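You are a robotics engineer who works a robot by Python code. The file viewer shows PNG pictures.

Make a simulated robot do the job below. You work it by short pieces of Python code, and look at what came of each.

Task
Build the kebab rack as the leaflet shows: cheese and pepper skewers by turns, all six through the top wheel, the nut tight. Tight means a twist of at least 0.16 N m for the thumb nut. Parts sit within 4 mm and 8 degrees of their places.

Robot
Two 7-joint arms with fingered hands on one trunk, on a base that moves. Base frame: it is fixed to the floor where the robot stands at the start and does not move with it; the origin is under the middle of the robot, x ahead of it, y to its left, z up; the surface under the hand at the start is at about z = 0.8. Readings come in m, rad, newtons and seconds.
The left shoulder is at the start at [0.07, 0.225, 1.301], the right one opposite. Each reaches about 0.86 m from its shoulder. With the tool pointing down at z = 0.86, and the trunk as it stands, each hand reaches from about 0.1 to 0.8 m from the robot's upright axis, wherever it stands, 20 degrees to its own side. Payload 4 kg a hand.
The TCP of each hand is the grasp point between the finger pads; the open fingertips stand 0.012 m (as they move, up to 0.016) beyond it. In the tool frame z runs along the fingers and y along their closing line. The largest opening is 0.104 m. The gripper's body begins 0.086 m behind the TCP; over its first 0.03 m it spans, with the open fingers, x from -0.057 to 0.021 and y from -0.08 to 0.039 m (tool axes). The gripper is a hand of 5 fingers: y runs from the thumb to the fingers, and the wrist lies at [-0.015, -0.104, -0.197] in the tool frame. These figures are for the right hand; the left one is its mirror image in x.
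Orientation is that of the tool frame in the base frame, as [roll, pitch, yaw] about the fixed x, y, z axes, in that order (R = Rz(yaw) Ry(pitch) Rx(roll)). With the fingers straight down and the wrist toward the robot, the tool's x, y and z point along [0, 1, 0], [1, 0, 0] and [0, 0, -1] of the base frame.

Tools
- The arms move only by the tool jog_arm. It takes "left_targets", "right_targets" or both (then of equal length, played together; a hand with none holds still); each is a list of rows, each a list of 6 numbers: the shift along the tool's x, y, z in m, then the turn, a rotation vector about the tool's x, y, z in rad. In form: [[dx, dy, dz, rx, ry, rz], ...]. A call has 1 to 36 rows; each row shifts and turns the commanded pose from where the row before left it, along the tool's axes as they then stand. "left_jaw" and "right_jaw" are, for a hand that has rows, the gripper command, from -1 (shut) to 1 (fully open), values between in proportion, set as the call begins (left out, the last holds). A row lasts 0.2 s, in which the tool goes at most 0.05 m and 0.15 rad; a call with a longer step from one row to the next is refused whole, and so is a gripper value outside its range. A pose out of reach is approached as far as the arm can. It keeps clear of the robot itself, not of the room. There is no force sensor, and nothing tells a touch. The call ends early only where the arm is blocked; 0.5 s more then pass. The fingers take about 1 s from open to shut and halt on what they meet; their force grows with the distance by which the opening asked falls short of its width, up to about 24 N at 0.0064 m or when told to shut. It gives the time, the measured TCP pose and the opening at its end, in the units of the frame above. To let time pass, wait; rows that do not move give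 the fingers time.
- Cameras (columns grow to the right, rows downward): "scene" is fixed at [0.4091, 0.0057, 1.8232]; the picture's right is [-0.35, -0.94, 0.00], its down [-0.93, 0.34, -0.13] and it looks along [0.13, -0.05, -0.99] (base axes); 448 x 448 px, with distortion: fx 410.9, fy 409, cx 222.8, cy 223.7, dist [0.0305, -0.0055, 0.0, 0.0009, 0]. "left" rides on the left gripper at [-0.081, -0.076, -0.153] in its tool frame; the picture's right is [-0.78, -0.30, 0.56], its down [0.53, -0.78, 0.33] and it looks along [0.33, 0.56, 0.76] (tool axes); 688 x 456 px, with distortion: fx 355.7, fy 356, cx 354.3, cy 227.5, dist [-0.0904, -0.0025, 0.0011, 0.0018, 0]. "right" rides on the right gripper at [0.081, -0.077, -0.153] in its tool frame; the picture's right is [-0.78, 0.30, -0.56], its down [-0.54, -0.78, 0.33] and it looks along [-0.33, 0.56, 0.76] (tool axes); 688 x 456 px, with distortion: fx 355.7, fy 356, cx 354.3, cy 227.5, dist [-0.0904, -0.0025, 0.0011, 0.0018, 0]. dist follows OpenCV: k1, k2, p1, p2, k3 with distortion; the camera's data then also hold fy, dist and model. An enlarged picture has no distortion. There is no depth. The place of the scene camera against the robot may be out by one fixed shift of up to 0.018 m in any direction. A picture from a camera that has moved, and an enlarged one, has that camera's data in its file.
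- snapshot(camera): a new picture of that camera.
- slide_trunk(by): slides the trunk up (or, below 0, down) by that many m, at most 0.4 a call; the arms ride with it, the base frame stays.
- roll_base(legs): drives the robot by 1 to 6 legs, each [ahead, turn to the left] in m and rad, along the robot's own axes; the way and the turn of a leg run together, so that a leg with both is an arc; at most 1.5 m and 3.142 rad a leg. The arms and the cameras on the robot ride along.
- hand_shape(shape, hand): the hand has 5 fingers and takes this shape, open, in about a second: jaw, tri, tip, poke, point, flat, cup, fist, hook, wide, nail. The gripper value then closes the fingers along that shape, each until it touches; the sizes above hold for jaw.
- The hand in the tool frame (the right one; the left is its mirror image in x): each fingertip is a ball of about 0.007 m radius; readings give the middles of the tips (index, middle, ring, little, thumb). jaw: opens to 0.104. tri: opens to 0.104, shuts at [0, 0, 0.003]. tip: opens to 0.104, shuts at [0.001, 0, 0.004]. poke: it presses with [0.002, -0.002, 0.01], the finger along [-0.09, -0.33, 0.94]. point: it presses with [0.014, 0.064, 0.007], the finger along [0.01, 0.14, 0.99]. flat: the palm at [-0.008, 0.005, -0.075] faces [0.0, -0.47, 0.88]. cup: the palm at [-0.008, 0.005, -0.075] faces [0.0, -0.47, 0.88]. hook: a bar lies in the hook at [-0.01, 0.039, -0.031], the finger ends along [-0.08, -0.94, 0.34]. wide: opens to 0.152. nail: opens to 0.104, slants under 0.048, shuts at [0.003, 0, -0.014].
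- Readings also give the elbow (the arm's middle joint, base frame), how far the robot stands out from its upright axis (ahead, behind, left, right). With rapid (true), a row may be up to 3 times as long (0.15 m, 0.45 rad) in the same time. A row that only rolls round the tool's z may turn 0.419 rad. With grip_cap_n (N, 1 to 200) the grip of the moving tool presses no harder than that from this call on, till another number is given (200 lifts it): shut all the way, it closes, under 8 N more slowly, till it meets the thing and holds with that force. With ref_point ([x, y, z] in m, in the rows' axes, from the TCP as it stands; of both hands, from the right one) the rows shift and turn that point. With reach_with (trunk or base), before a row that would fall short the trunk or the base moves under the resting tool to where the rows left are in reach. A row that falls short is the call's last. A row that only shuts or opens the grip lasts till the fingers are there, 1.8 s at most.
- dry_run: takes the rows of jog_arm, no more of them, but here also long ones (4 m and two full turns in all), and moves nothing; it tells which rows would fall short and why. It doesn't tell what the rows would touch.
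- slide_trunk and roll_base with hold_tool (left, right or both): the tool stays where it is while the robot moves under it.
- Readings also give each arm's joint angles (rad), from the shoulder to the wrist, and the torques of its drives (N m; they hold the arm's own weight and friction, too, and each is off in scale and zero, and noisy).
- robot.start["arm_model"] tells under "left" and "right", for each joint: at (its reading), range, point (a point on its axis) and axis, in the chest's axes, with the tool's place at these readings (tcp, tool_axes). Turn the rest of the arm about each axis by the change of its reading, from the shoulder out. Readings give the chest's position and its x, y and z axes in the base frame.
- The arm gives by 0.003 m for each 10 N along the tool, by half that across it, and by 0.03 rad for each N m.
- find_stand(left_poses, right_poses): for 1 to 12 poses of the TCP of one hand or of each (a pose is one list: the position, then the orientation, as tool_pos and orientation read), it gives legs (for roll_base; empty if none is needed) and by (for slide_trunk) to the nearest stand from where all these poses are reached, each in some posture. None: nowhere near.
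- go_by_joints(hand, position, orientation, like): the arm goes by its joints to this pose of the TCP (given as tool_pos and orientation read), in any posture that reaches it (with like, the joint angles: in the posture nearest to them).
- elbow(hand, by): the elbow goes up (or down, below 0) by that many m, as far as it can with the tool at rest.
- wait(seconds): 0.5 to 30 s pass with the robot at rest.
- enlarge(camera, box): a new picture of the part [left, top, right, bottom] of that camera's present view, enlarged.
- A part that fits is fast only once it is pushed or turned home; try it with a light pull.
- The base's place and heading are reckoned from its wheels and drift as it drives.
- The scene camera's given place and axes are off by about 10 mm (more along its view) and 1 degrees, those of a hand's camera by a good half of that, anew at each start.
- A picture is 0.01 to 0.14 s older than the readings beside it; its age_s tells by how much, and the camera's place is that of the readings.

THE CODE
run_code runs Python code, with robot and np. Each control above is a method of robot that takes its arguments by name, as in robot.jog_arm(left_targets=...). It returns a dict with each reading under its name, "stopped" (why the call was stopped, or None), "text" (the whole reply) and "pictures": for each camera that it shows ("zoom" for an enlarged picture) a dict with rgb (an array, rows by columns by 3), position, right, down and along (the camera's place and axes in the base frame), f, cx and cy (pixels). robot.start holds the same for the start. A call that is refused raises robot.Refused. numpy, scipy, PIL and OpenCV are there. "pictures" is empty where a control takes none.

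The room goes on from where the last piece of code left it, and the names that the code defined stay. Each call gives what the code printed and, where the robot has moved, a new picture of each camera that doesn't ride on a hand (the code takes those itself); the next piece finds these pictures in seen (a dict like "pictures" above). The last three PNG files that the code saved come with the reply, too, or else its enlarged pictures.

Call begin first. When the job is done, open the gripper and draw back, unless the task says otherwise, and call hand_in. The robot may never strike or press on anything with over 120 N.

Request:
begin()

```text
The code runs in /workdir/runs/start0.
time_s: 0.0
left_tool_pos: [0.5937, 0.222, 1.0671]
left_orientation: [3.141, -0.001, 1.57]
left_width: 0.1037
left_shape: jaw
left_fingertips: [[-0.0061, 0.0579, 0.0027], [0.0105, 0.0592, 0.0042], [0.0278, 0.0605, 0.0007], [0.0427, 0.0564, -0.0189], [-0.0001, -0.0584, 0.0024]]
left_joint angles: [0.602, 0.045, 0.003, 1.836, 0.045, -1.792, 0.009]
left_joint torques: [14.32, 0.27, 0.68, 5.95, 0.06, 0.83, 0.09]
left_elbow: [0.2741, 0.239, 1.0408]
right_tool_pos: [0.5088, -0.3473, 1.0995]
right_orientation: [-3.141, 0.0, 1.572]
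right_width: 0.1034
right_shape: jaw
right_fingertips: [[0.0052, 0.0578, 0.0031], [-0.0105, 0.0585, 0.0046], [-0.0284, 0.0589, 0.0006], [-0.0432, 0.0569, -0.0193], [-0.0002, -0.0598, 0.0017]]
right_joint angles: [-0.529, 2.063, 0.276, 2.068, 1.208, -0.667, 1.04]
right_joint torques: [9.46, 9.15, 6.26, -1.67, -0.4, 0.4, 0.03]
right_elbow: [0.1695, -0.513, 1.431]
trunk travel left (down, up): [-0.796, 0.144]
robot x, y, heading: [-0.0024, -0.0002, 0.005]
stands out: [0.67, 0.27, 0.308, 0.594]
chest position: [-0.0002, -0.002, 1.3004]
chest axes: [[1.0, 0.0, -0.0002], [0.0, 1.0, 0.0001], [0.0002, -0.0001, 1.0]]
at 0 s; pictures: scene
```

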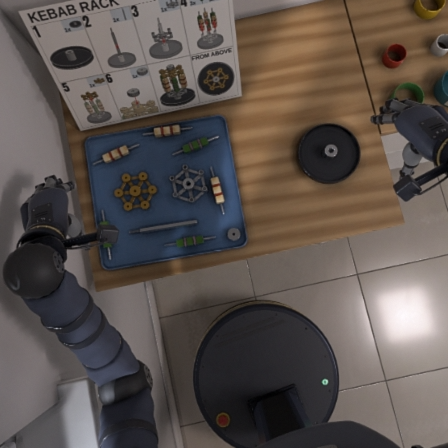

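```python
from PIL import Image
import cv2, json
def save(p,name,scale=1):
    im=Image.fromarray(np.asarray(p['rgb']).astype(np.uint8))
    if scale!=1: im=im.resize((int(im.width*scale),int(im.height*scale)),Image.LANCZOS)
    im.save(name)
r=robot.enlarge(camera='scene',box=[20,0,245,135]); save(r['pictures']['zoom'],'a.png'); print(r['text'])
r=robot.enlarge(camera='scene',box=[80,105,260,285]); save(r['pictures']['zoom'],'b.png')
r=robot.enlarge(camera='scene',box=[285,110,375,200]); save(r['pictures']['zoom'],'c.png')
print(robot.start.keys())
print(robot.start['arm_model'])
print({k:v for k,v in robot.start['pictures']['scene'].items() if k!='rgb'})
```

```text
2.00 times; it has an f, cx and cy of its own
dict_keys(['stopped', 'text', 'time_s', 'left_tool_pos', 'left_orientation', 'left_width', 'left_shape', 'left_fingertips', 'left_joint angles', 'left_joint torques', 'left_elbow', 'right_tool_pos', 'right_orientation', 'right_width', 'right_shape', 'right_fingertips', 'right_joint angles', 'right_joint torques', 'right_elbow', 'trunk travel left (down, up)', 'robot x, y, heading', 'stands out', 'chest position', 'chest axes', 'pictures', 'arm_model'])
{'left': {'at': [0.60284, 0.04451, 0.00332, 1.83574, 0.0459, -1.7928, 0.00873], 'range': [[-1.15192, 2.96706], [-0.40143, 2.56563], [-2.56563, 2.56563], [0.03491, 2.51327], [-2.86234, 2.86234], [-2.00713, 2.00713], [-3.00197, 3.00197]], 'point': [[0.0698, 0.1551, 0.0001], [0.0698, 0.2251, 0.0001], [0.1259, 0.2295, -0.0814], [0.2732, 0.2399, -0.2601], [0.3526, 0.2399, -0.1974], [0.4888, 0.2382, -0.0365], [0.5219, 0.2381, -0.0805]], 'axis': [[0.0, -1.0, 0.0001], [0.8236, 0.0001, 0.5671], [-0.5666, -0.0445, 0.8228], [0.028, -0.999, -0.0347], [-0.6464, 0.0084, -0.7629], [-0.007, -1.0, -0.0051], [-0.6018, 0.0001, 0.7986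]], 'slides': [False, False, False, False, False, False, False], 'tcp': [0.5933, 0.2231, -0.2338], 'tool_axes': [[0.0, 1.0, -0.0002], [1.0, 0.0, 0.0], [0.0, -0.0002, -1.0]]}, 'right': {'at': [-0.52971, 2.0628, 0.27576, 2.06839, 1.20829, -0.66602, 1.04022], 'range': [[-1.15192, 2.96706], [-0.40143, 2.56563], [-2.56563, 2.56563], [0.03491, 2.51327], [-2.86234, 2.86234], [-2.00713, 2.00713], [-3.00197, 3.00197]], 'point': [[0.0698, -0.1549, 0.0001], [0.0698, -0.2249, 0.0001], [0.0934, -0.3121, 0.0405], [0.1675, -0.5131, 0.1291], [0.2525, -0.4745, 0.09], [0.4048, -0.362, -0.0027], [0.4379, -0.3619, -0.0466]], 'axis': [[0.0, -1.0, 0.0001], [-0.8631, 0.0001, 0.5051], [0.2386, -0.8814, 0.4078], [0.1934, 0.4546, 0.8694], [0.7224, 0.5336, -0.4397], [0.6893, -0.5055, 0.519], [0.6018, 0.0007, -0.7986]], 'slides': [False, False, False, False, False, False, False], 'tcp': [0.5092, -0.3468, -0.2], 'tool_axes': [[-0.0009, 1.0, 0.0002], [1.0, 0.0009, 0.0], [0.0, 0.0002, -1.0]]}}
{'position': array([0.4091, 0.0057, 1.8232]), 'right': array([-0.3455, -0.9384,  0.    ]), 'down': array([-0.93  ,  0.3424, -0.1336]), 'along': array([ 0.1254, -0.0461, -0.991 ]), 'f': 410.9, 'cx': 222.8, 'cy': 223.7, 'fy': 409.0, 'dist': array([ 0.0305, -0.0055,  0.    ,  0.0009,  0.    ]), 'model': 'radial', 'age_s': 0.085}
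at 0 s; pictures: a.png, b.png, c.png
```

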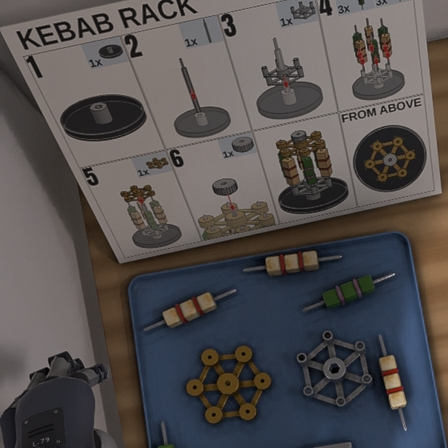

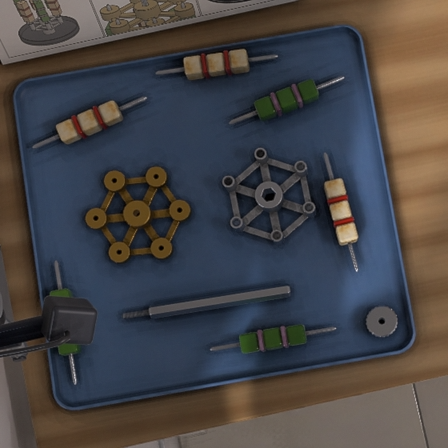

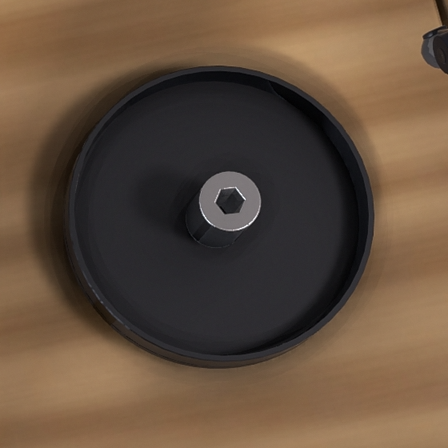

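```python
def zoom(cam,box,name,scale=2):
    r=robot.enlarge(camera=cam,box=box); p=r['pictures']['zoom']; save(p,name,scale); return p
zoom('scene',[35,0,145,110],'a.png')
zoom('scene',[130,0,240,110],'b.png')
zoom('scene',[70,55,170,135],'c.png')
```

```text
at 0 s; pictures: a.png, b.png, c.png
```

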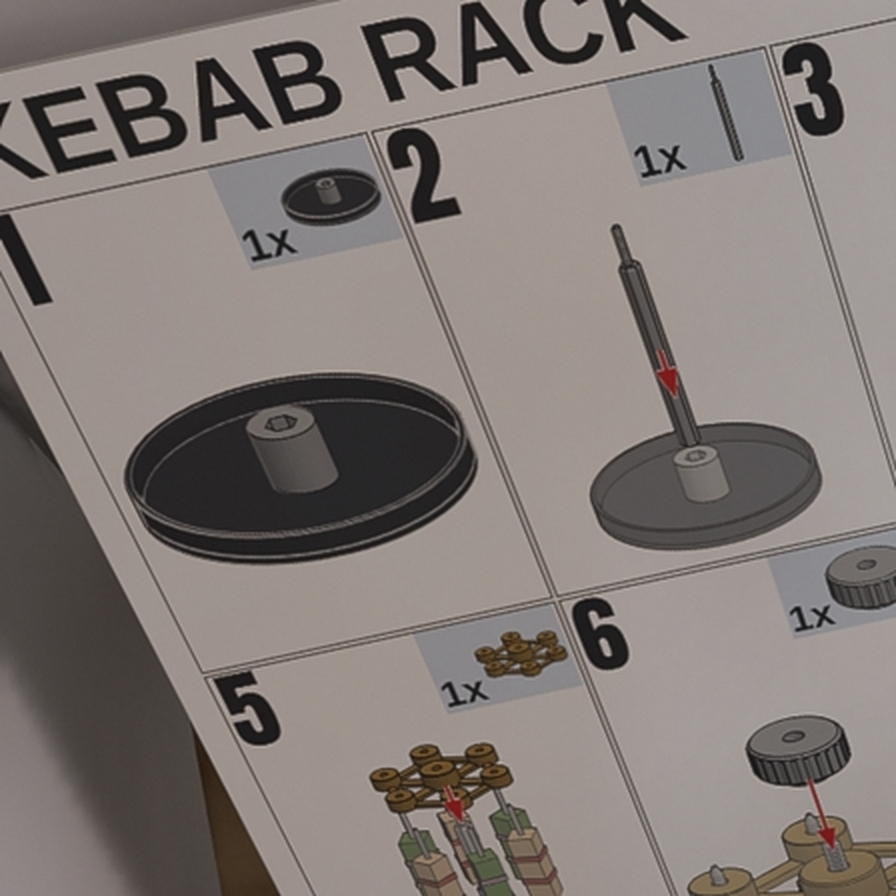

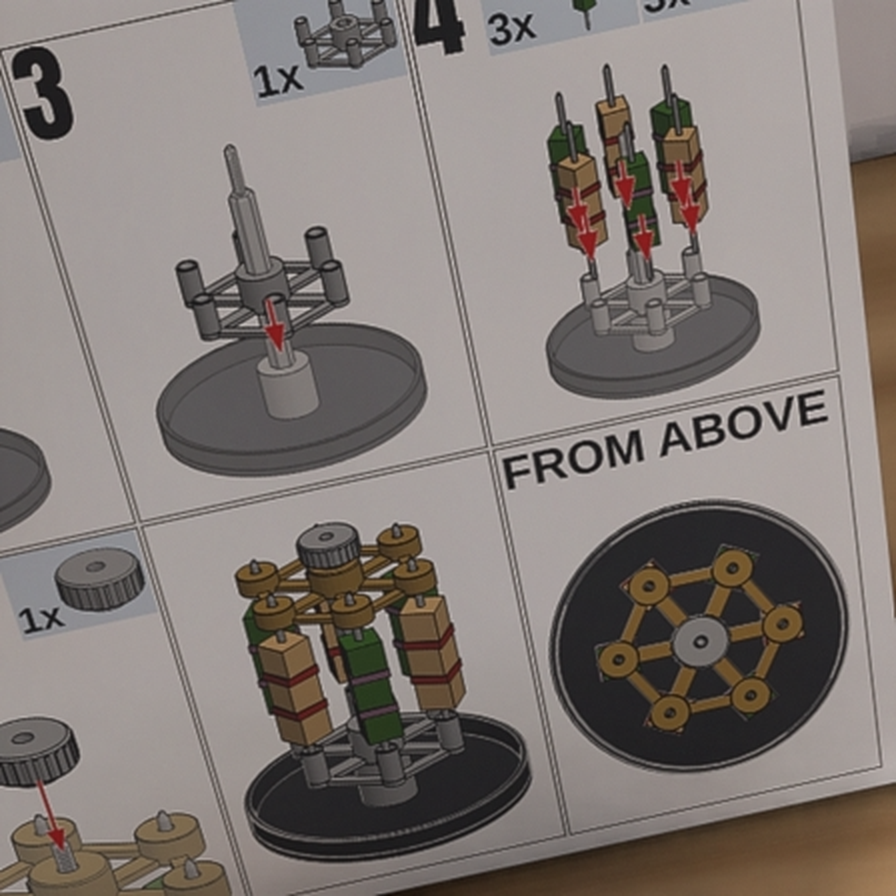

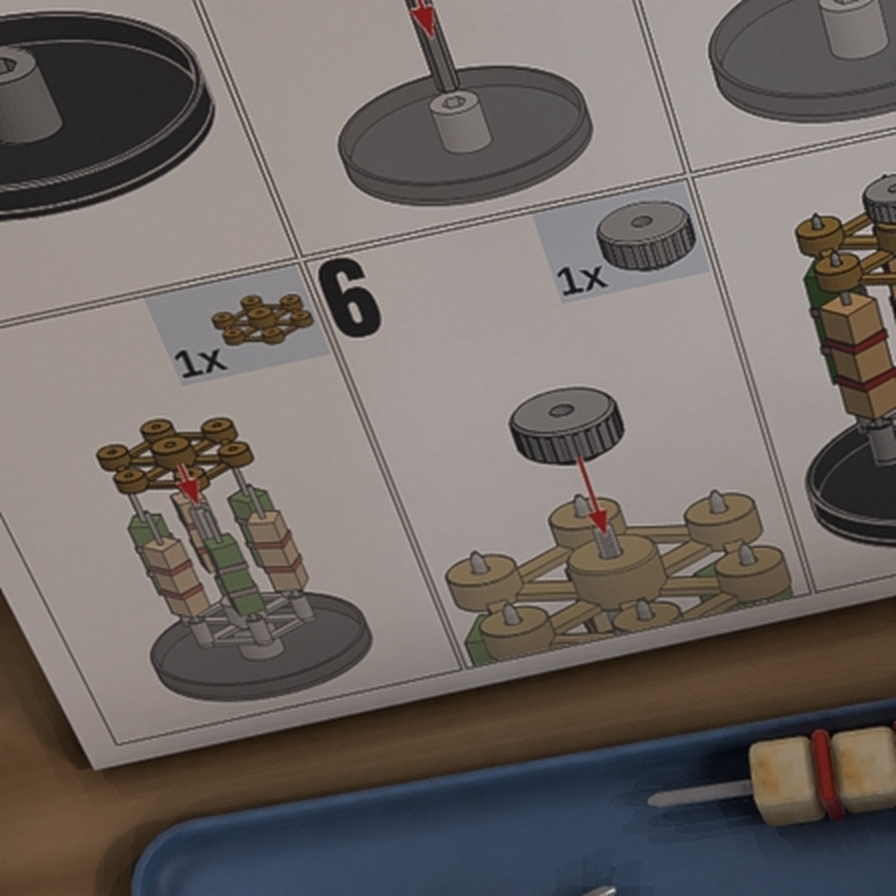

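```python
from scipy.spatial.transform import Rotation as Rot
np.set_printoptions(precision=4,suppress=True,linewidth=150)
def K(p): return np.array([[p['f'],0,p['cx']],[0,p.get('fy',p['f']),p['cy']],[0,0,1.]])
def D(p): return np.array(p.get('dist',np.zeros(5)),float) if p.get('dist',None) is not None else np.zeros(5)
def Rc(p): return np.stack([p['right'],p['down'],p['along']],1).astype(float)
def ray(p,u,v):
    x=cv2.undistortPoints(np.array([[[u,v]]],float),K(p),D(p))[0,0]
    d=Rc(p)@np.array([x[0],x[1],1.]); return np.array(p['position'],float),d/np.linalg.norm(d)
def onz(p,u,v,z):
    o,d=ray(p,u,v); return o+d*(z-o[2])/d[2]
def proj(p,X):
    X=np.atleast_2d(np.array(X,float)); Y=(X-np.array(p['position']))@Rc(p)
    return cv2.projectPoints(Y,np.zeros(3),np.zeros(3),K(p),D(p))[0][:,0,:]
def tri(obs):
    A=np.zeros((3,3));b=np.zeros(3);rs=[]
    for p,u,v in obs:
        o,d=ray(p,u,v);M=np.eye(3)-np.outer(d,d);A+=M;b+=M@o;rs.append((o,M))
    X=np.linalg.solve(A,b); return X,[np.linalg.norm(M@(X-o)) for o,M in rs]
S0=robot.start['pictures']['scene']
z1=zoom('scene',[100,150,175,225],'a.png')
z2=zoom('scene',[162,150,237,225],'b.png')
z3=zoom('scene',[125,190,250,260],'c.png')
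print({k:v for k,v in z1.items() if k!='rgb'},z1['rgb'].shape,z3['rgb'].shape)
for n,(u,v) in dict(base=(329,155),brass=(135,190),grey=(188,183),nut=(234,234),p0=(131,231),p1=(197,222),c1=(117,153),c2=(167,131),g1=(195,145),c3=(217,190),g2=(190,241),g3=(106,235),t1=(84,138),t2=(224,116),t3=(247,246),t4=(103,269),e1=(97,290),e2=(403,224),l1=(80,130),l2=(241,95)).items():
    print(n,onz(S0,u,v,0.81))
```

```text
{'position': array([0.4091, 0.0057, 1.8232]), 'right': array([-0.3455, -0.9384,  0.    ]), 'down': array([-0.93  ,  0.3424, -0.1336]), 'along': array([ 0.1254, -0.0461, -0.991 ]), 'f': 2446.7, 'cx': 731.1, 'cy': 440.3, 'age_s': 0.085} (448, 448, 3) (448, 448, 3)
base [ 0.6101 -0.3553  0.81  ]
brass [0.6941 0.136  0.81  ]
grey [0.6652 0.005  0.81  ]
nut [ 0.5034 -0.0585  0.81  ]
p0 [0.5987 0.1785 0.81  ]
p1 [0.5635 0.0174 0.81  ]
c1 [0.8012 0.148  0.81  ]
c2 [0.8126 0.0096 0.81  ]
g1 [ 0.7529 -0.0452  0.81  ]
c3 [ 0.623  -0.0574  0.81  ]
g2 [0.5246 0.0497 0.81  ]
g3 [0.6106 0.2396 0.81  ]
t1 [0.8675 0.2143 0.81  ]
t2 [ 0.8    -0.1414  0.81  ]
t3 [ 0.4643 -0.0782  0.81  ]
t4 [0.5332 0.2724 0.81  ]
e1 [0.4897 0.3017 0.81  ]
e2 [ 0.3827 -0.4591  0.81  ]
l1 [0.8913 0.2173 0.81  ]
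l2 [ 0.8382 -0.2023  0.81  ]
at 0 s; pictures: a.png, b.png, c.png
```

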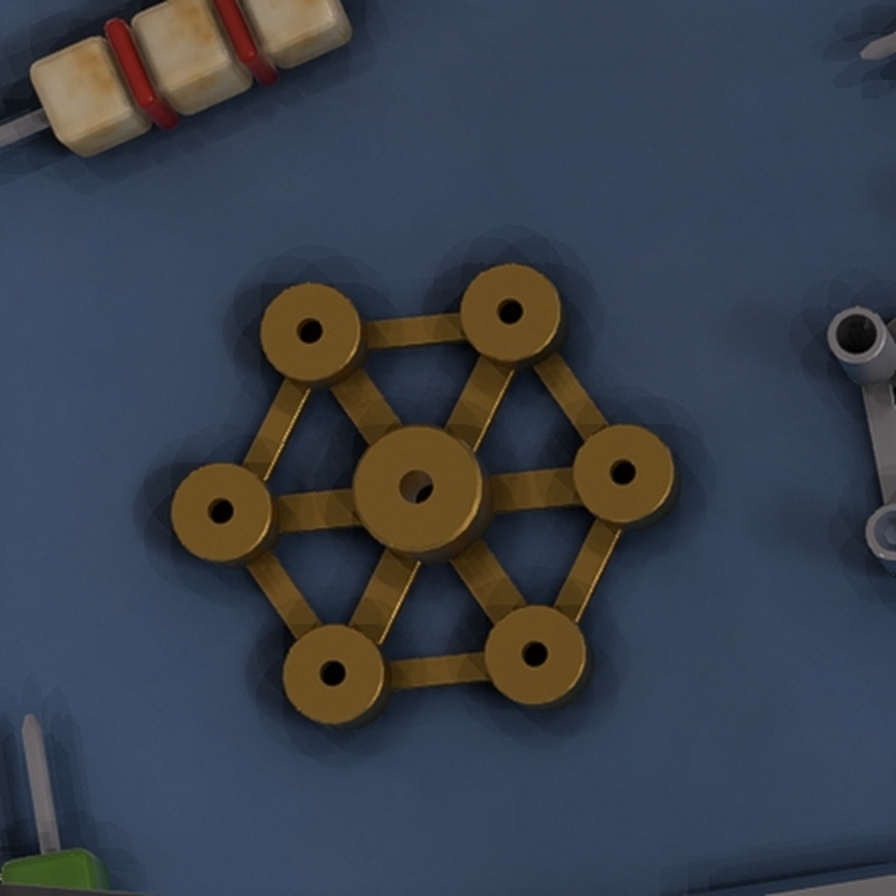

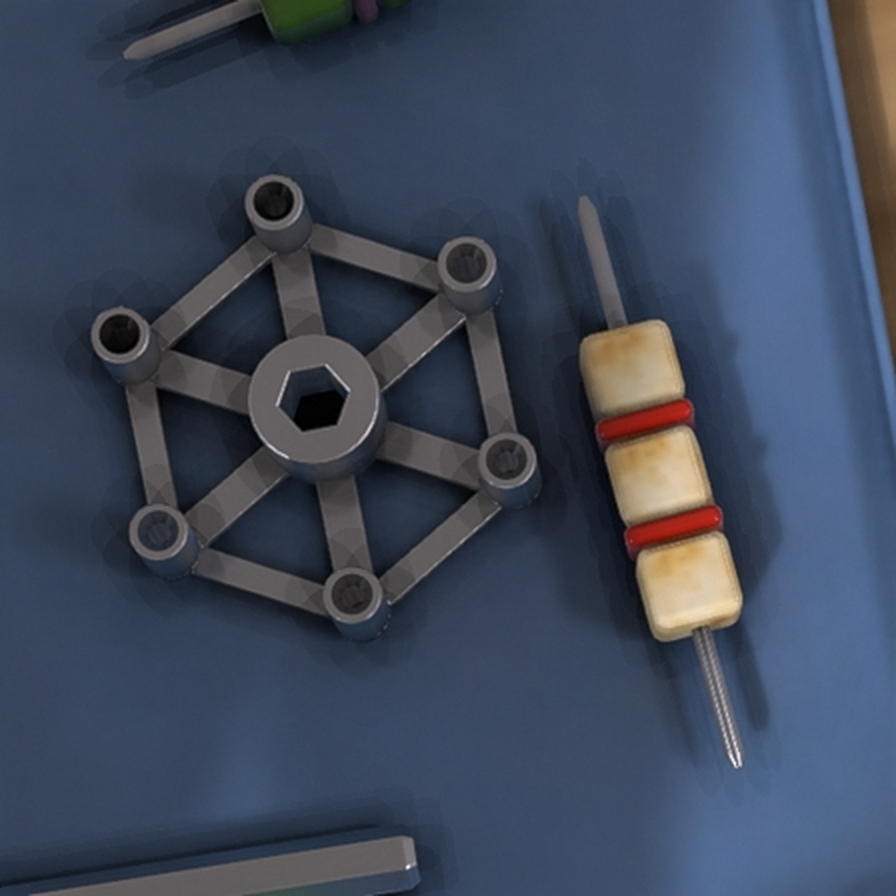

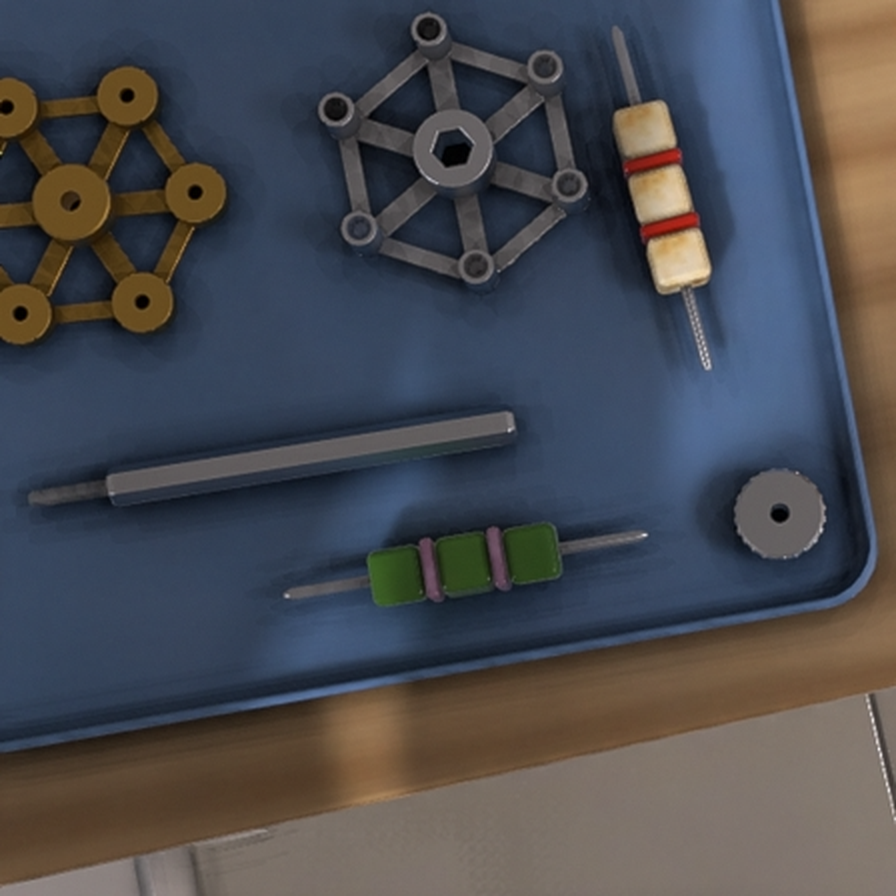

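```python
import time
rl=robot.snapshot(camera='left'); rr=robot.snapshot(camera='right')
print(rl['text']); print(rl.keys())
pl=rl['pictures']['left']; pr=rr['pictures']['right']
print({k:v for k,v in pl.items() if k!='rgb'})
save(pl,'a.png',1.5); save(pr,'b.png',1.5)
```

```text
taken
dict_keys(['stopped', 'text', 'taken', 'pictures'])
{'position': array([0.5171, 0.1428, 1.2199]), 'right': array([-0.2962, -0.7761, -0.5567]), 'down': array([-0.7768,  0.5349, -0.3324]), 'along': array([ 0.5557,  0.334 , -0.7613]), 'f': 355.7, 'cx': 354.3, 'cy': 227.5, 'fy': 356.0, 'dist': array([-0.0904, -0.0025,  0.0011,  0.0018,  0.    ]), 'model': 'radial', 'age_s': 0.034}
at 0 s; pictures: a.png, b.png
```

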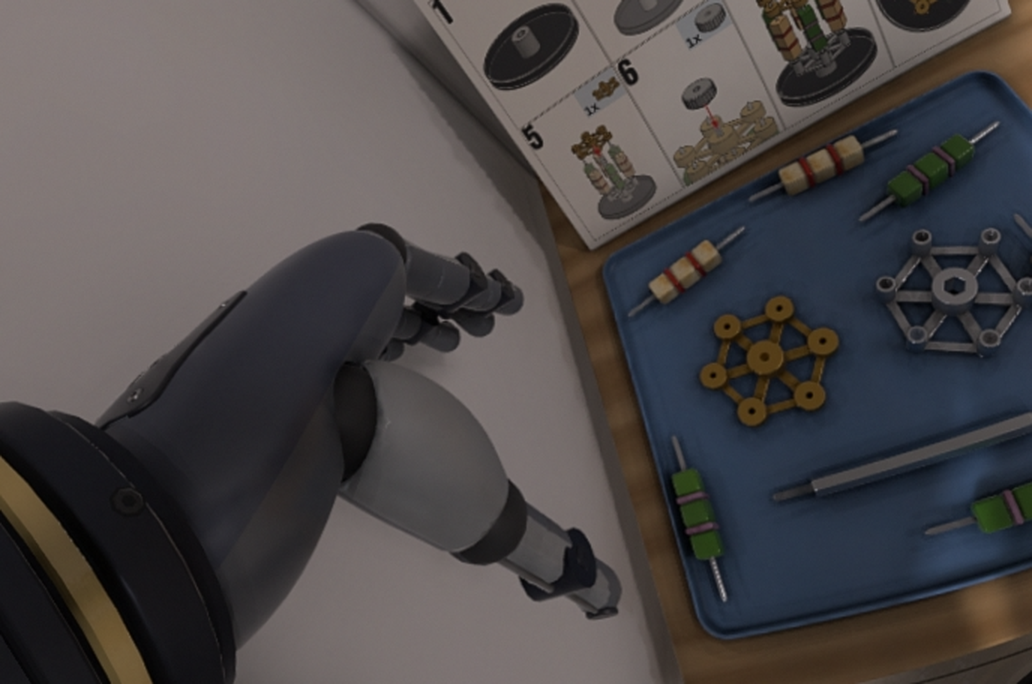

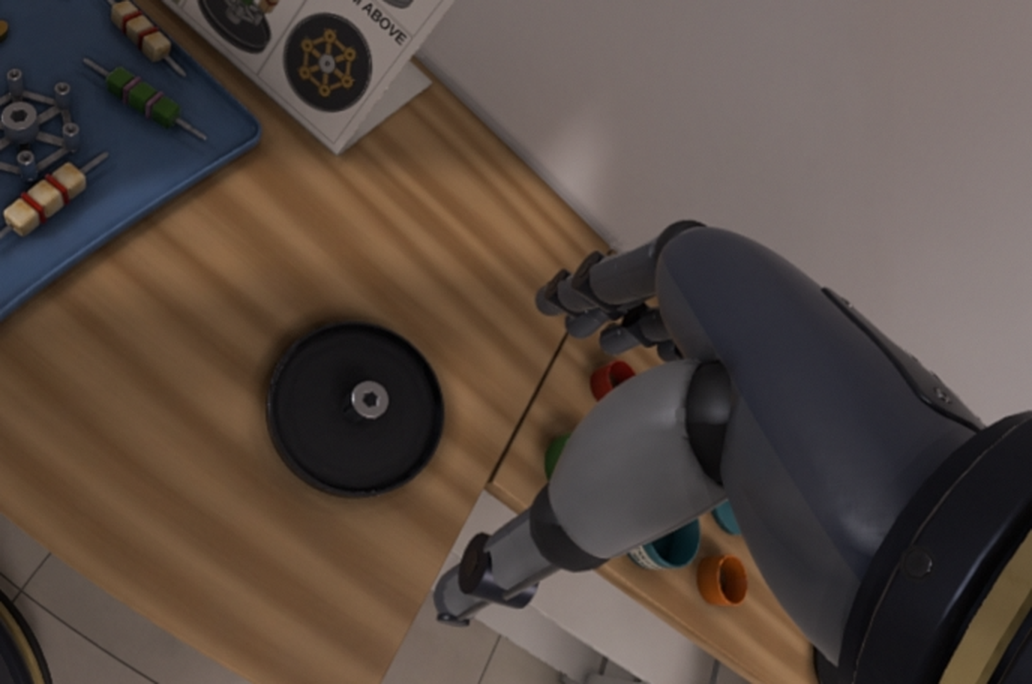

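```python
zoom('scene',[0,224,224,448],'a.png')
zoom('scene',[224,0,448,224],'b.png')
for n,(u,v,z) in dict(sk1=(158,290,0),sk2=(181,446,0),tl=(97,290,.8),tl2=(64,130,.8),tb=(240,20,.8),tb2=(345,0,.8),tr=(403,224,.8),base=(266,300,0.25)).items():
    print(n,onz(S0,u,v,z))
# triangulate few features from the three cameras
print('brass',tri([(z1,415/2,487/2),(pl,765/1.5,356/1.5)]))
print('grey',tri([(z2,313/2,397/2),(pl,955/1.5,286/1.5),(pr,18/1.5,117/1.5)]))
print('boss',tri([(S0,331,150.5),(pr,370/1.5,399/1.5)]))
def Rof(r,h): return Rot.from_euler('xyz',r[h+'_orientation']).as_matrix()
for h,p in (('left',pl),('right',pr)):
    R=Rof(robot.start,h);t=np.array(robot.start[h+'_tool_pos'])
    print(h,R.T@(p['position']-t),'\n',R.T@Rc(p))
```

```text
sk1 [0.4618 0.2887 0.    ]
sk2 [-0.1755  0.4059  0.    ]
tl [0.4905 0.3046 0.8   ]
tl2 [0.91  0.258 0.8  ]
tb [ 1.0407 -0.2755  0.8   ]
tb2 [ 0.9959 -0.5589  0.8   ]
tr [ 0.3825 -0.4636  0.8   ]
base [ 0.2789 -0.1194  0.25  ]
brass (array([0.7136, 0.1462, 0.7276]), [np.float64(0.0023979945003165747), np.float64(0.002397994500316662)])
grey (array([0.65  , 0.0126, 0.8263]), [np.float64(0.012702937489113872), np.float64(0.005255348800054445), np.float64(0.0077454956050193235)])
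boss (array([ 0.5995, -0.3372,  0.8577]), [np.float64(0.012933212709705003), np.float64(0.012933212709704742)])
left [-0.0791 -0.0764 -0.1529] 
 [[-0.7769  0.5339  0.3337]
 [-0.2959 -0.7774  0.555 ]
 [ 0.5557  0.3325  0.762 ]]
right [ 0.0817 -0.0758 -0.153 ] 
 [[-0.7768 -0.5342 -0.3335]
 [ 0.2948 -0.7764  0.5569]
 [-0.5565  0.3343  0.7607]]
at 0 s; pictures: a.png, b.png
```

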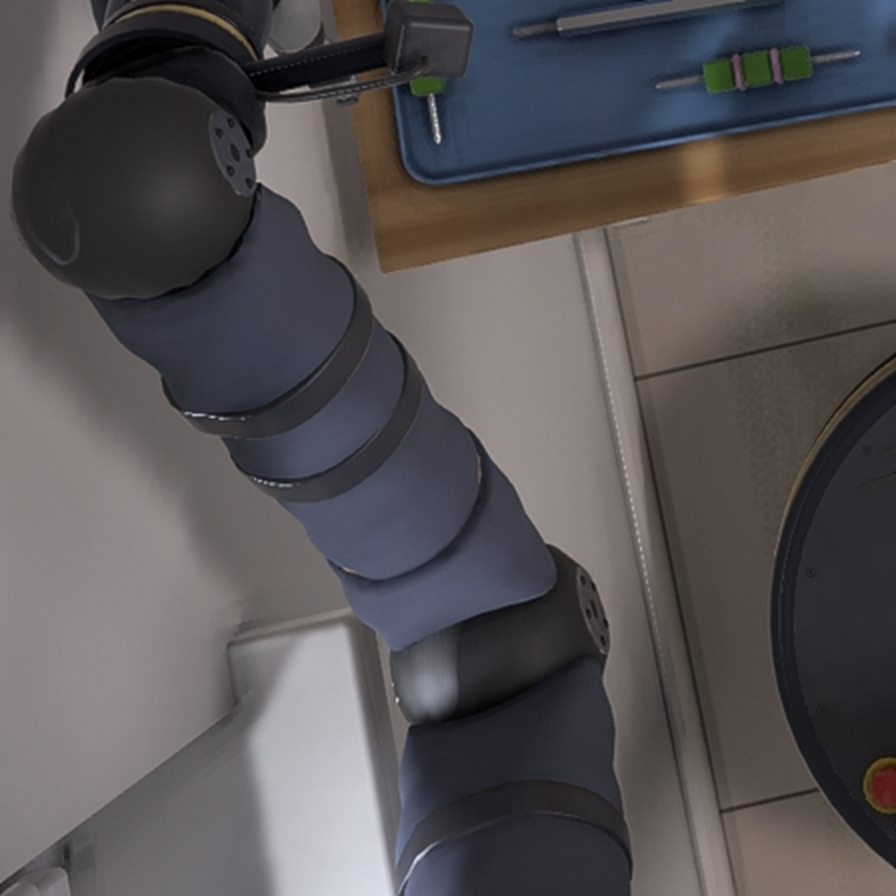

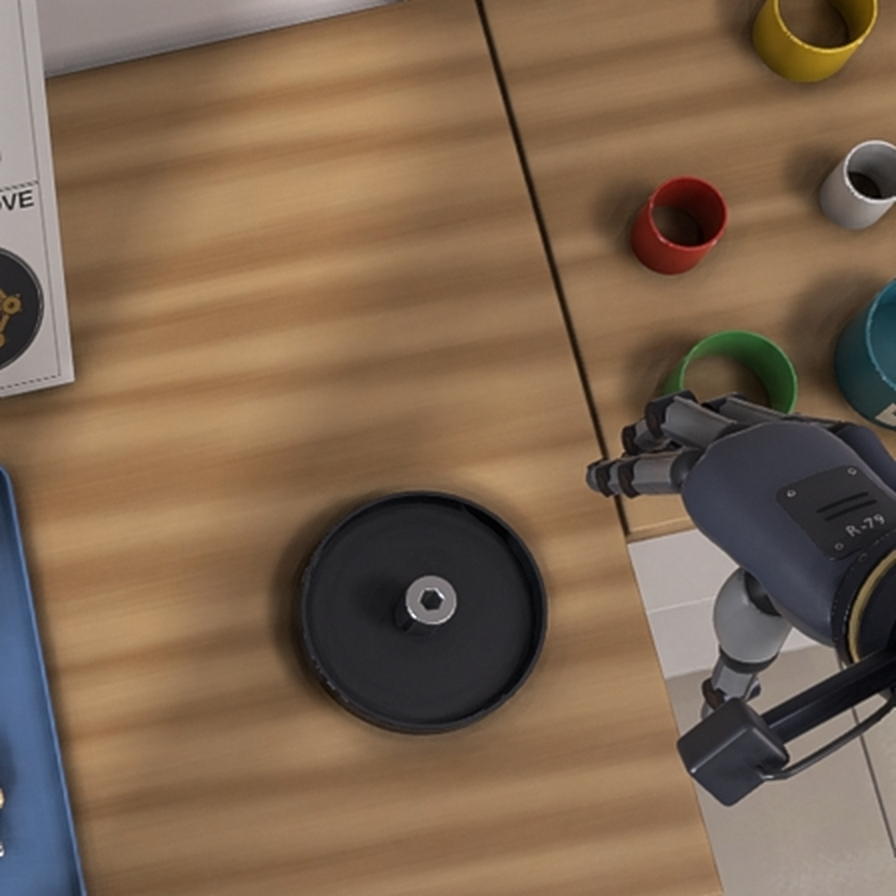

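```python
last=dict(robot.start)
cmd={}
def meas(h,r=None):
    r=r or last
    return np.array(r[h+'_tool_pos'],float),Rof(r,h)
def resync(h=None):
    for k in ([h] if h else ['left','right']): cmd[k]=meas(k)
resync()
def upd(r):
    global last
    if 'left_tool_pos' in r: last=r
    if r.get('stopped'): print('STOPPED:',r['stopped'])
    return r
def rv(R): return Rot.from_matrix(R).as_rotvec()
def RV(v): return Rot.from_rotvec(np.array(v,float)).as_matrix()
def Rz(d): return RV([0,0,np.radians(d)])
def Ry(d): return RV([0,np.radians(d),0])
def Rx(d): return RV([np.radians(d),0,0])
RD=np.array([[0,1,0],[1,0,0],[0,0,-1.]])
def nsteps(a,b,ds,da): return max(1,int(np.ceil(np.linalg.norm(b[0]-a[0])/ds-1e-9)),int(np.ceil(np.linalg.norm(rv(a[1].T@b[1]))/da-1e-9)))
def interp(a,b,n):
    w=rv(a[1].T@b[1]); return [(a[0]+(b[0]-a[0])*i/n,a[1]@RV(w*i/n)) for i in range(1,n+1)]
def torows(a,poses):
    rows=[]
    for b in poses:
        rows.append([float(x) for x in np.r_[a[1].T@(b[0]-a[0]),rv(a[1].T@b[1])]]); a=b
    return rows
def play(paths,jaw=None,**kw):
    n=max(len(v) for v in paths.values())
    for h in paths: paths[h]=paths[h]+[paths[h][-1]]*(n-len(paths[h]))
    for i in range(0,n,36):
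        a={}
        for h,ps in paths.items():
            a[h+'_targets']=torows(cmd[h],ps[i:i+36])
            if jaw and h in jaw and i==0: a[h+'_jaw']=float(jaw[h])
        r=upd(robot.jog_arm(**a,**kw))
        bad=bool(r.get('stopped'))
        for h,ps in paths.items():
            cmd[h]=ps[i:i+36][-1]
            m=meas(h); e=m[0]-cmd[h][0]; ea=rv(m[1]@cmd[h][1].T)
            if bad or np.linalg.norm(e)>0.006 or np.linalg.norm(ea)>0.04:
                print(h,'off by',e,ea); print(r['text'][:400]); bad=True
        if bad:
            for h in paths: resync(h)
            return False
    return True
def mv(h,pos=None,R=None,ds=0.03,da=0.12,jaw=None,**kw):
    b=(np.array(pos,float) if pos is not None else cmd[h][0],R if R is not None else cmd[h][1])
    return play({h:interp(cmd[h],b,nsteps(cmd[h],b,ds,da))},{h:jaw} if jaw is not None else None,**kw)
def rel(h,d,**kw): return mv(h,cmd[h][0]+np.array(d,float),**kw)
def dry(h,pos,R):
    b=(np.array(pos,float),R); n=min(30,nsteps(cmd[h],b,0.04,0.14))
    r=robot.dry_run(**{h+'_targets':torows(cmd[h],interp(cmd[h],b,n))}); return r['text']
def st():
    for h in ('left','right'):
        m=meas(h); print(h,m[0],'err',(m[0]-cmd[h][0])*1000,np.degrees(rv(m[1]@cmd[h][1].T)),'w',last[h+'_width'],'\n   q',last[h+'_joint angles'],'elb',last[h+'_elbow'])
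    print('t',last['time_s'],'chest',last['chest position'],last['robot x, y, heading'],last['stands out'])
def snap(h):
    p=robot.snapshot(camera=h)['pictures'][h]
    if h!='scene': p['tool']=meas(h); p['cmd']=cmd[h]; p['cam']=h
    return p
print(dry('left',[0.52,0.08,1.07],RD))
mv('left',[0.52,0.10,1.07],RD); st()
print(last['text'])
p=snap('left'); save(p,'a.png',1.5)
print(p['tool'][1].T@(p['position']-p['tool'][0]), p['cmd'][1].T@(p['position']-p['cmd'][0]))
```

```text
every row is in reach
left fingertips at the last pose, as now bent (base frame): [[0.578, 0.075, 1.067], [0.579, 0.092, 1.066], [0.58, 0.109, 1.07], [0.577, 0.124, 1.089], [0.461, 0.081, 1.068]]
STOPPED: stopped in row 4 (left hand): the arm was blocked; the commanded pose is now the measured one
left off by [ 0.043   0.067  -0.0039] [-0.001   0.0026 -0.0098]
time_s: 1.2
left_tool_pos: [0.563, 0.167, 1.0661]
left_orientation: [-3.139, 0.001, 1.561]
left_width: 0.1039
left_shape: jaw
left_fingertips: [[-0.0061, 0.0579, 0.0027], [0.0105, 0.0592, 0.0042], [0.0278, 0.0605, 0.0007], [0.0427, 0.0564, -0.0189], [-0.0001, -0.0584, 0.0024]]
left_joint angles: [0.564, 0.113, -0.208, 1.948, 0.106, -1.843, 0.241]
left_joint torques: [13.52, 5.65, 1.96, 5.04, -0.06
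left [0.563  0.167  1.0661] err [0. 0. 0.] [0. 0. 0.] w 0.1039 
   q [0.564, 0.113, -0.208, 1.948, 0.106, -1.843, 0.241] elb [0.2631, 0.2551, 1.0345]
right [ 0.5093 -0.3506  1.099 ] err [ 0.5 -3.3 -0.5] [ 0.2292  0.0003 -0.    ] w 0.1034 
   q [-0.532, 2.063, 0.276, 2.066, 1.206, -0.665, 1.042] elb [0.1695, -0.513, 1.431]
t 1.2 chest [0.001, -0.005, 1.3007] [-0.0023, -0.0002, 0.005] [0.639, 0.27, 0.313, 0.598]
time_s: 1.2
left_tool_pos: [0.563, 0.167, 1.0661]
left_orientation: [-3.139, 0.001, 1.561]
left_width: 0.1039
left_shape: jaw
left_fingertips: [[-0.0061, 0.0579, 0.0027], [0.0105, 0.0592, 0.0042], [0.0278, 0.0605, 0.0007], [0.0427, 0.0564, -0.0189], [-0.0001, -0.0584, 0.0024]]
left_joint angles: [0.564, 0.113, -0.208, 1.948, 0.106, -1.843, 0.241]
left_joint torques: [13.52, 5.65, 1.96, 5.04, -0.06, 0.6, 0.13]
left_elbow: [0.2631, 0.2551, 1.0345]
right_tool_pos: [0.5093, -0.3506, 1.099]
right_orientation: [-3.141, -0.004, 1.572]
right_width: 0.1034
right_shape: jaw
right_fingertips: [[0.0052, 0.0578, 0.0031], [-0.0105, 0.0585, 0.0046], [-0.0284, 0.0589, 0.0006], [-0.0432, 0.0569, -0.0193], [-0.0002, -0.0598, 0.0017]]
right_joint angles: [-0.532, 2.063, 0.276, 2.066, 1.206, -0.665, 1.042]
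right_joint torques: [9.56, 8.51, 6.67, -2.13, -0.36, 0.33, 0.02]
right_elbow: [0.1695, -0.513, 1.431]
left joints allow a turn about the tool's z of: [3.665, -0.873]
trunk travel left (down, up): [-0.795, 0.145]
robot x, y, heading: [-0.0023, -0.0002, 0.005]
stands out: [0.639, 0.27, 0.313, 0.598]
chest position: [0.001, -0.005, 1.3007]
chest axes: [[1.0, -0.0004, 0.0001], [0.0004, 1.0, 0.0038], [-0.0001, -0.0038, 1.0]]
stopped in row 4 (left hand): the arm was blocked; the commanded pose is now the measured one
[-0.0801 -0.076  -0.1526] [-0.0801 -0.076  -0.1526]
at 1 s; pictures: scene, a.png
```

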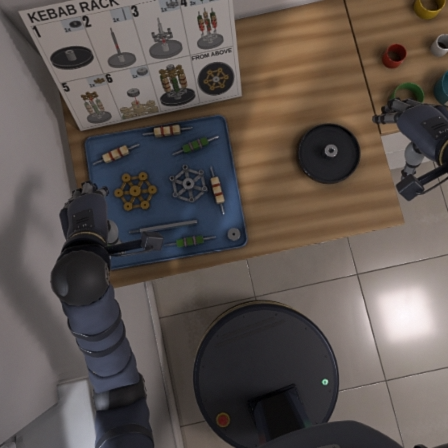

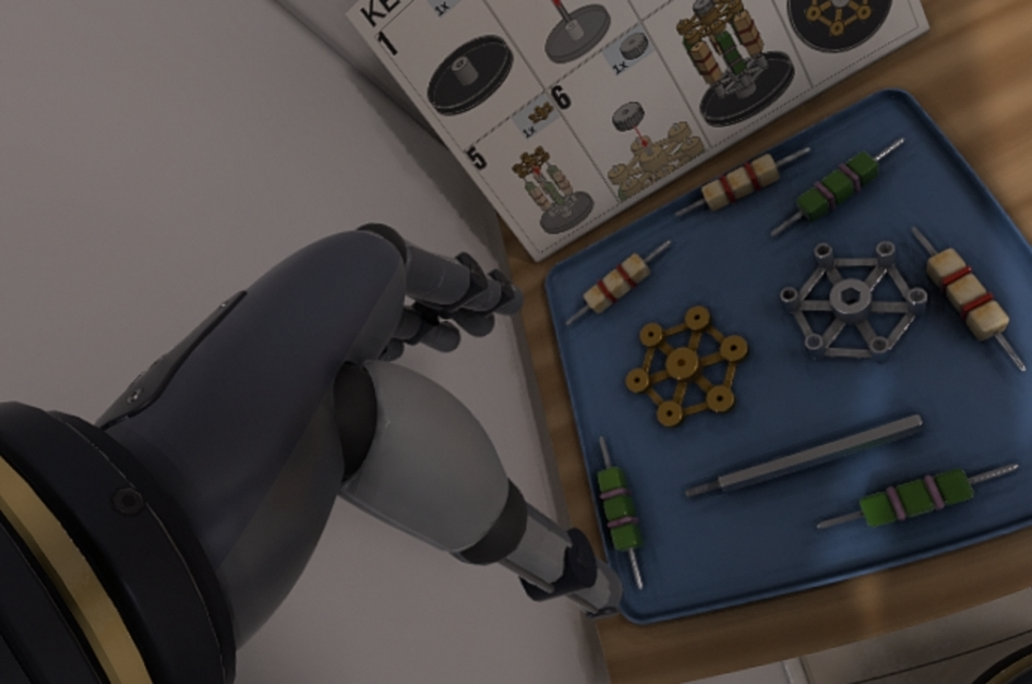

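```python
r=upd(robot.roll_base(legs=[[0,-0.2]])); resync(); st(); print(r['text'][-700:]); print(last['left_joint torques'])
zoom('scene',[0,224,224,448],'a.png')
p=snap('right'); save(p,'b.png',1.5)
```

```text
left [0.586  0.0583 1.0649] err [0. 0. 0.] [0. 0. 0.] w 0.1039 
   q [0.565, 0.115, -0.204, 1.944, 0.108, -1.843, 0.239] elb [0.3112, 0.2027, 1.0354]
right [ 0.4321 -0.4395  1.0993] err [0. 0. 0.] [0. 0. 0.] w 0.1034 
   q [-0.532, 2.065, 0.278, 2.068, 1.204, -0.665, 1.044] elb [0.0636, -0.5394, 1.4293]
t 2.7 chest [0.0, -0.0018, 1.3022] [0.0002, 0.0002, -0.197] [0.64, 0.27, 0.316, 0.595]
: [0.4321, -0.4395, 1.0993]
right_orientation: [-3.141, -0.003, 1.375]
right_width: 0.1034
right_shape: jaw
right_fingertips: [[0.0052, 0.0578, 0.0031], [-0.0105, 0.0585, 0.0046], [-0.0284, 0.0589, 0.0006], [-0.0432, 0.0569, -0.0193], [-0.0002, -0.0598, 0.0017]]
right_joint angles: [-0.532, 2.065, 0.278, 2.068, 1.204, -0.665, 1.044]
right_joint torques: [9.52, 8.3, 6.33, -1.96, -0.44, 0.47, -0.02]
right_elbow: [0.0636, -0.5394, 1.4293]
trunk travel left (down, up): [-0.796, 0.144]
robot x, y, heading: [0.0002, 0.0002, -0.197]
stands out: [0.64, 0.27, 0.316, 0.595]
chest position: [0.0, -0.0018, 1.3022]
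chest axes: [[0.9808, -0.1951, 0.0003], [0.1951, 0.9808, 0.0012], [-0.0005, -0.0011, 1.0]]
[14.25, 0.19, 1.73, 5.18, -0.23, 0.87, 0.04]
at 3 s; pictures: scene, a.png, b.png
```

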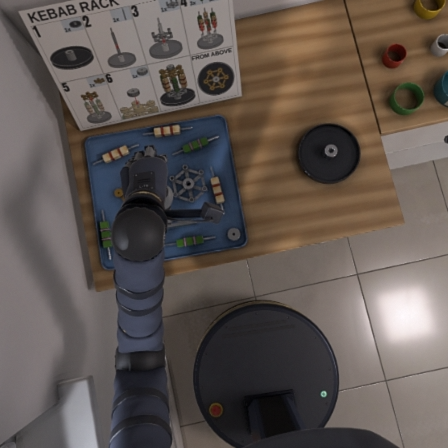

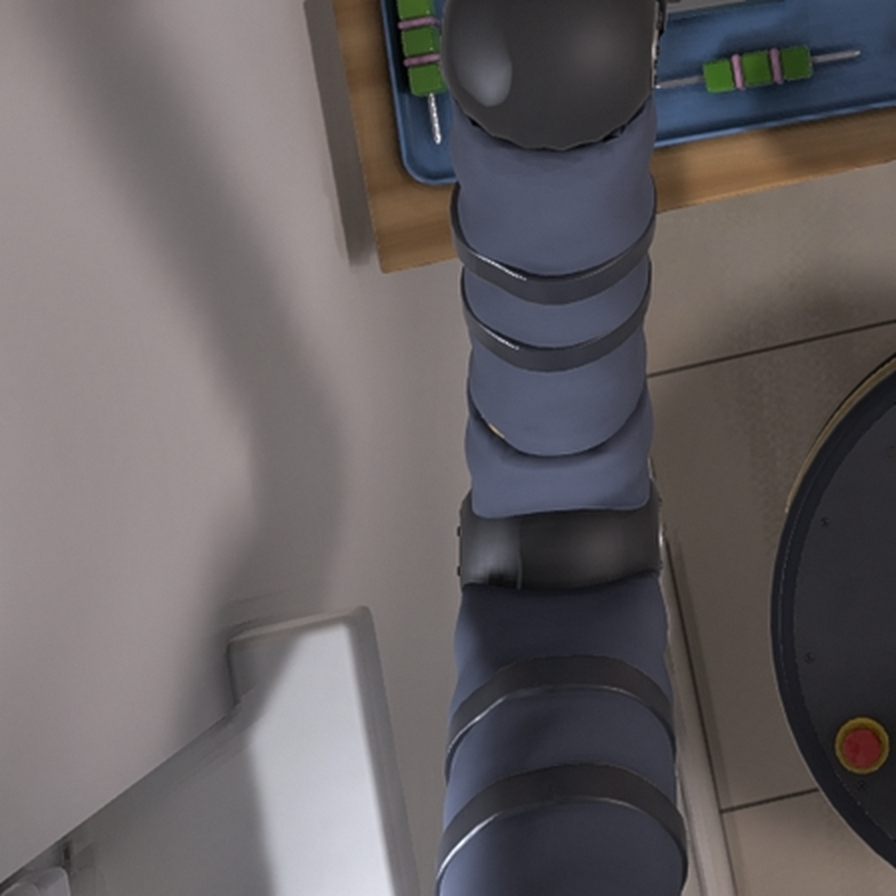

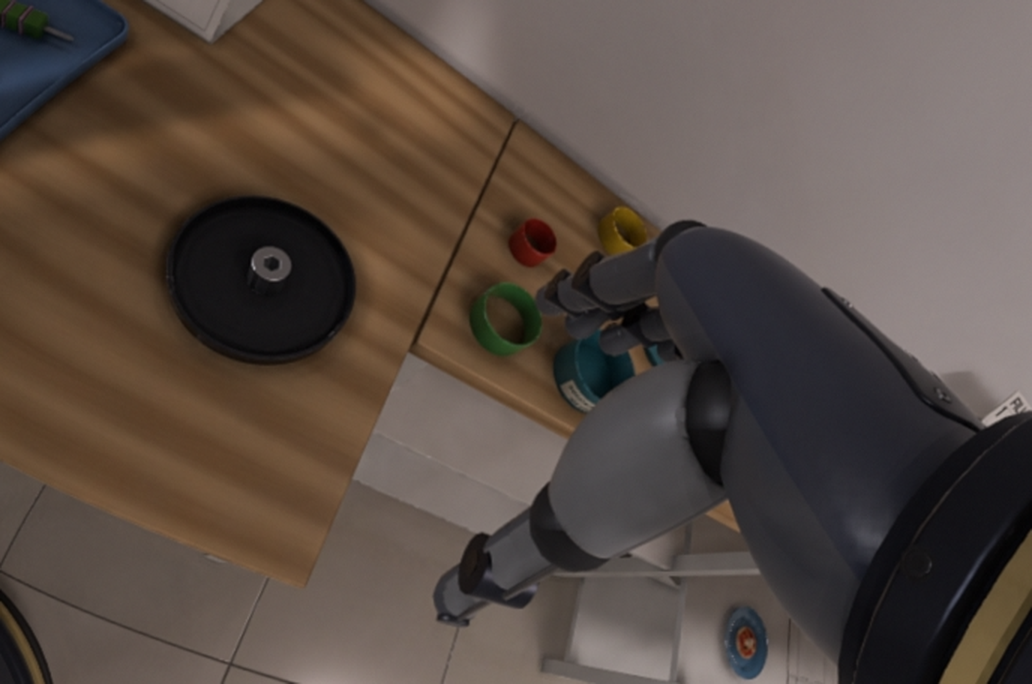

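```python
print(onz(p,545/1.5,665/1.5,0), onz(p,560/1.5,572/1.5,0.4))
r=upd(robot.elbow(hand='right',by=-0.3)); resync(); st()
print(dry('right',[0.35,-0.45,1.12],Rz(-100)@RD))
```

```text
[ 0.2941 -1.2488  0.    ] [ 0.4764 -0.9695  0.4   ]
left [0.5878 0.0601 1.065 ] err [0. 0. 0.] [0. 0. 0.] w 0.1039 
   q [0.569, 0.115, -0.202, 1.946, 0.108, -1.848, 0.239] elb [0.3107, 0.2016, 1.0314]
right [ 0.4324 -0.4382  1.0994] err [0. 0. 0.] [0. 0. 0.] w 0.1034 
   q [-1.066, 1.799, 1.0, 2.068, 1.15, -0.981, 0.866] elb [0.0461, -0.5611, 1.3334]
t 4.3 chest [0.0015, -0.001, 1.3008] [0.0002, 0.0002, -0.197] [0.641, 0.27, 0.316, 0.615]
every row is in reach
right fingertips at the last pose, as now bent (base frame): [[0.346, -0.509, 1.117], [0.329, -0.507, 1.116], [0.312, -0.504, 1.12], [0.298, -0.5, 1.139], [0.36, -0.393, 1.118]]
at 4 s; pictures: scene
```

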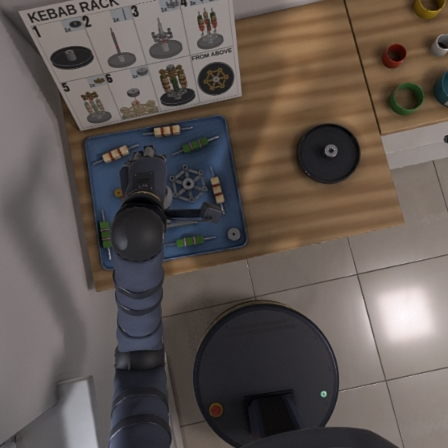

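```python
print(dry('right',[0.30,-0.50,1.10],Rz(-130)@RD))
mv('right',[0.30,-0.50,1.10],Rz(-130)@RD); st()
p=snap('right'); save(p,'b.png',1.5)
```

```text
every row is in reach
right fingertips at the last pose, as now bent (base frame): [[0.267, -0.549, 1.097], [0.253, -0.539, 1.096], [0.24, -0.528, 1.1], [0.23, -0.517, 1.119], [0.338, -0.456, 1.098]]
left [0.5878 0.0604 1.0646] err [ 0.   0.3 -0.4] [0. 0. 0.] w 0.1039 
   q [0.564, 0.115, -0.204, 1.944, 0.108, -1.841, 0.239] elb [0.3104, 0.2072, 1.0328]
right [ 0.3006 -0.5016  1.1002] err [ 0.6 -1.6  0.2] [ 0.0839 -0.2201 -0.0495] w 0.1034 
   q [-0.7, 2.128, 0.456, 2.018, 1.616, -1.721, 2.806] elb [0.098, -0.5302, 1.4307]
t 8.3 chest [0.0014, -0.0003, 1.3] [0.0002, 0.0002, -0.197] [0.641, 0.27, 0.317, 0.581]
at 8 s; pictures: scene, b.png
```

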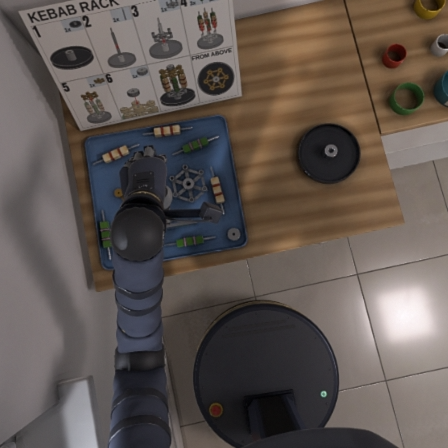

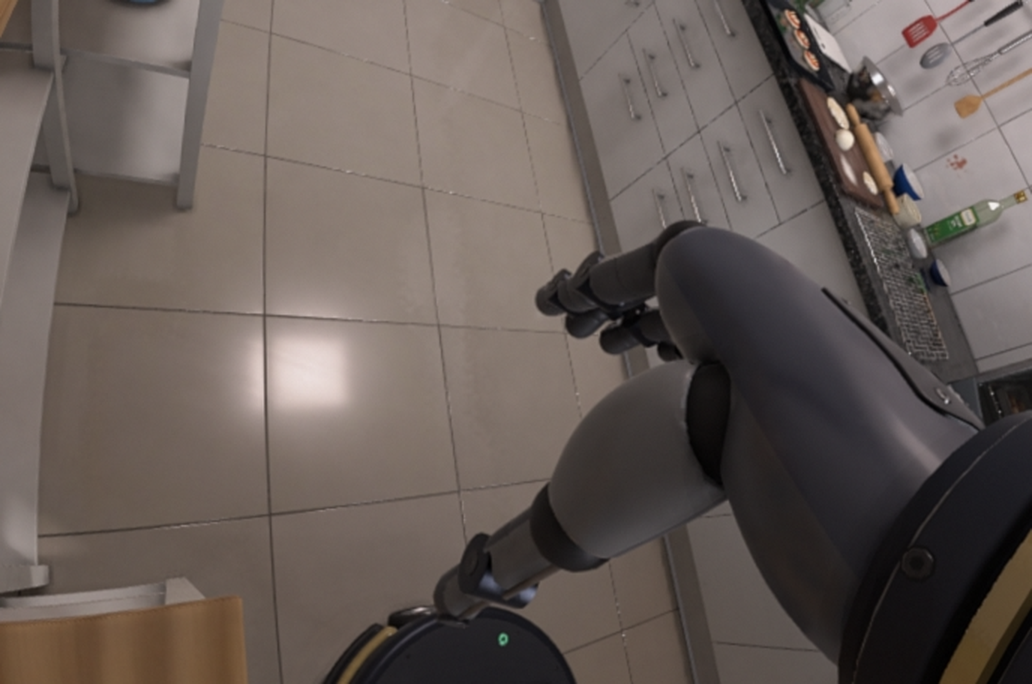

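```python
mv('right',[0.45,-0.42,1.08],Rz(-11)@RD)
r=upd(robot.roll_base(legs=[[0,-0.87],[0.17,0],[0,0.925]])); resync(); st()
```

```text
left [ 0.6691 -0.0654  1.065 ] err [0. 0. 0.] [0. 0. 0.] w 0.1039 
   q [0.565, 0.115, -0.202, 1.946, 0.108, -1.845, 0.239] elb [0.3842, 0.0655, 1.0325]
right [ 0.5547 -0.5515  1.0809] err [0. 0. 0.] [0. 0. 0.] w 0.1037 
   q [-0.707, 2.105, 0.407, 2.044, 1.11, -0.665, 1.159] elb [0.2059, -0.6816, 1.4214]
t 18.7 chest [0.0858, -0.1524, 1.3006] [0.0882, -0.1522, -0.152] [0.64, 0.27, 0.316, 0.586]
at 19 s; pictures: scene
```

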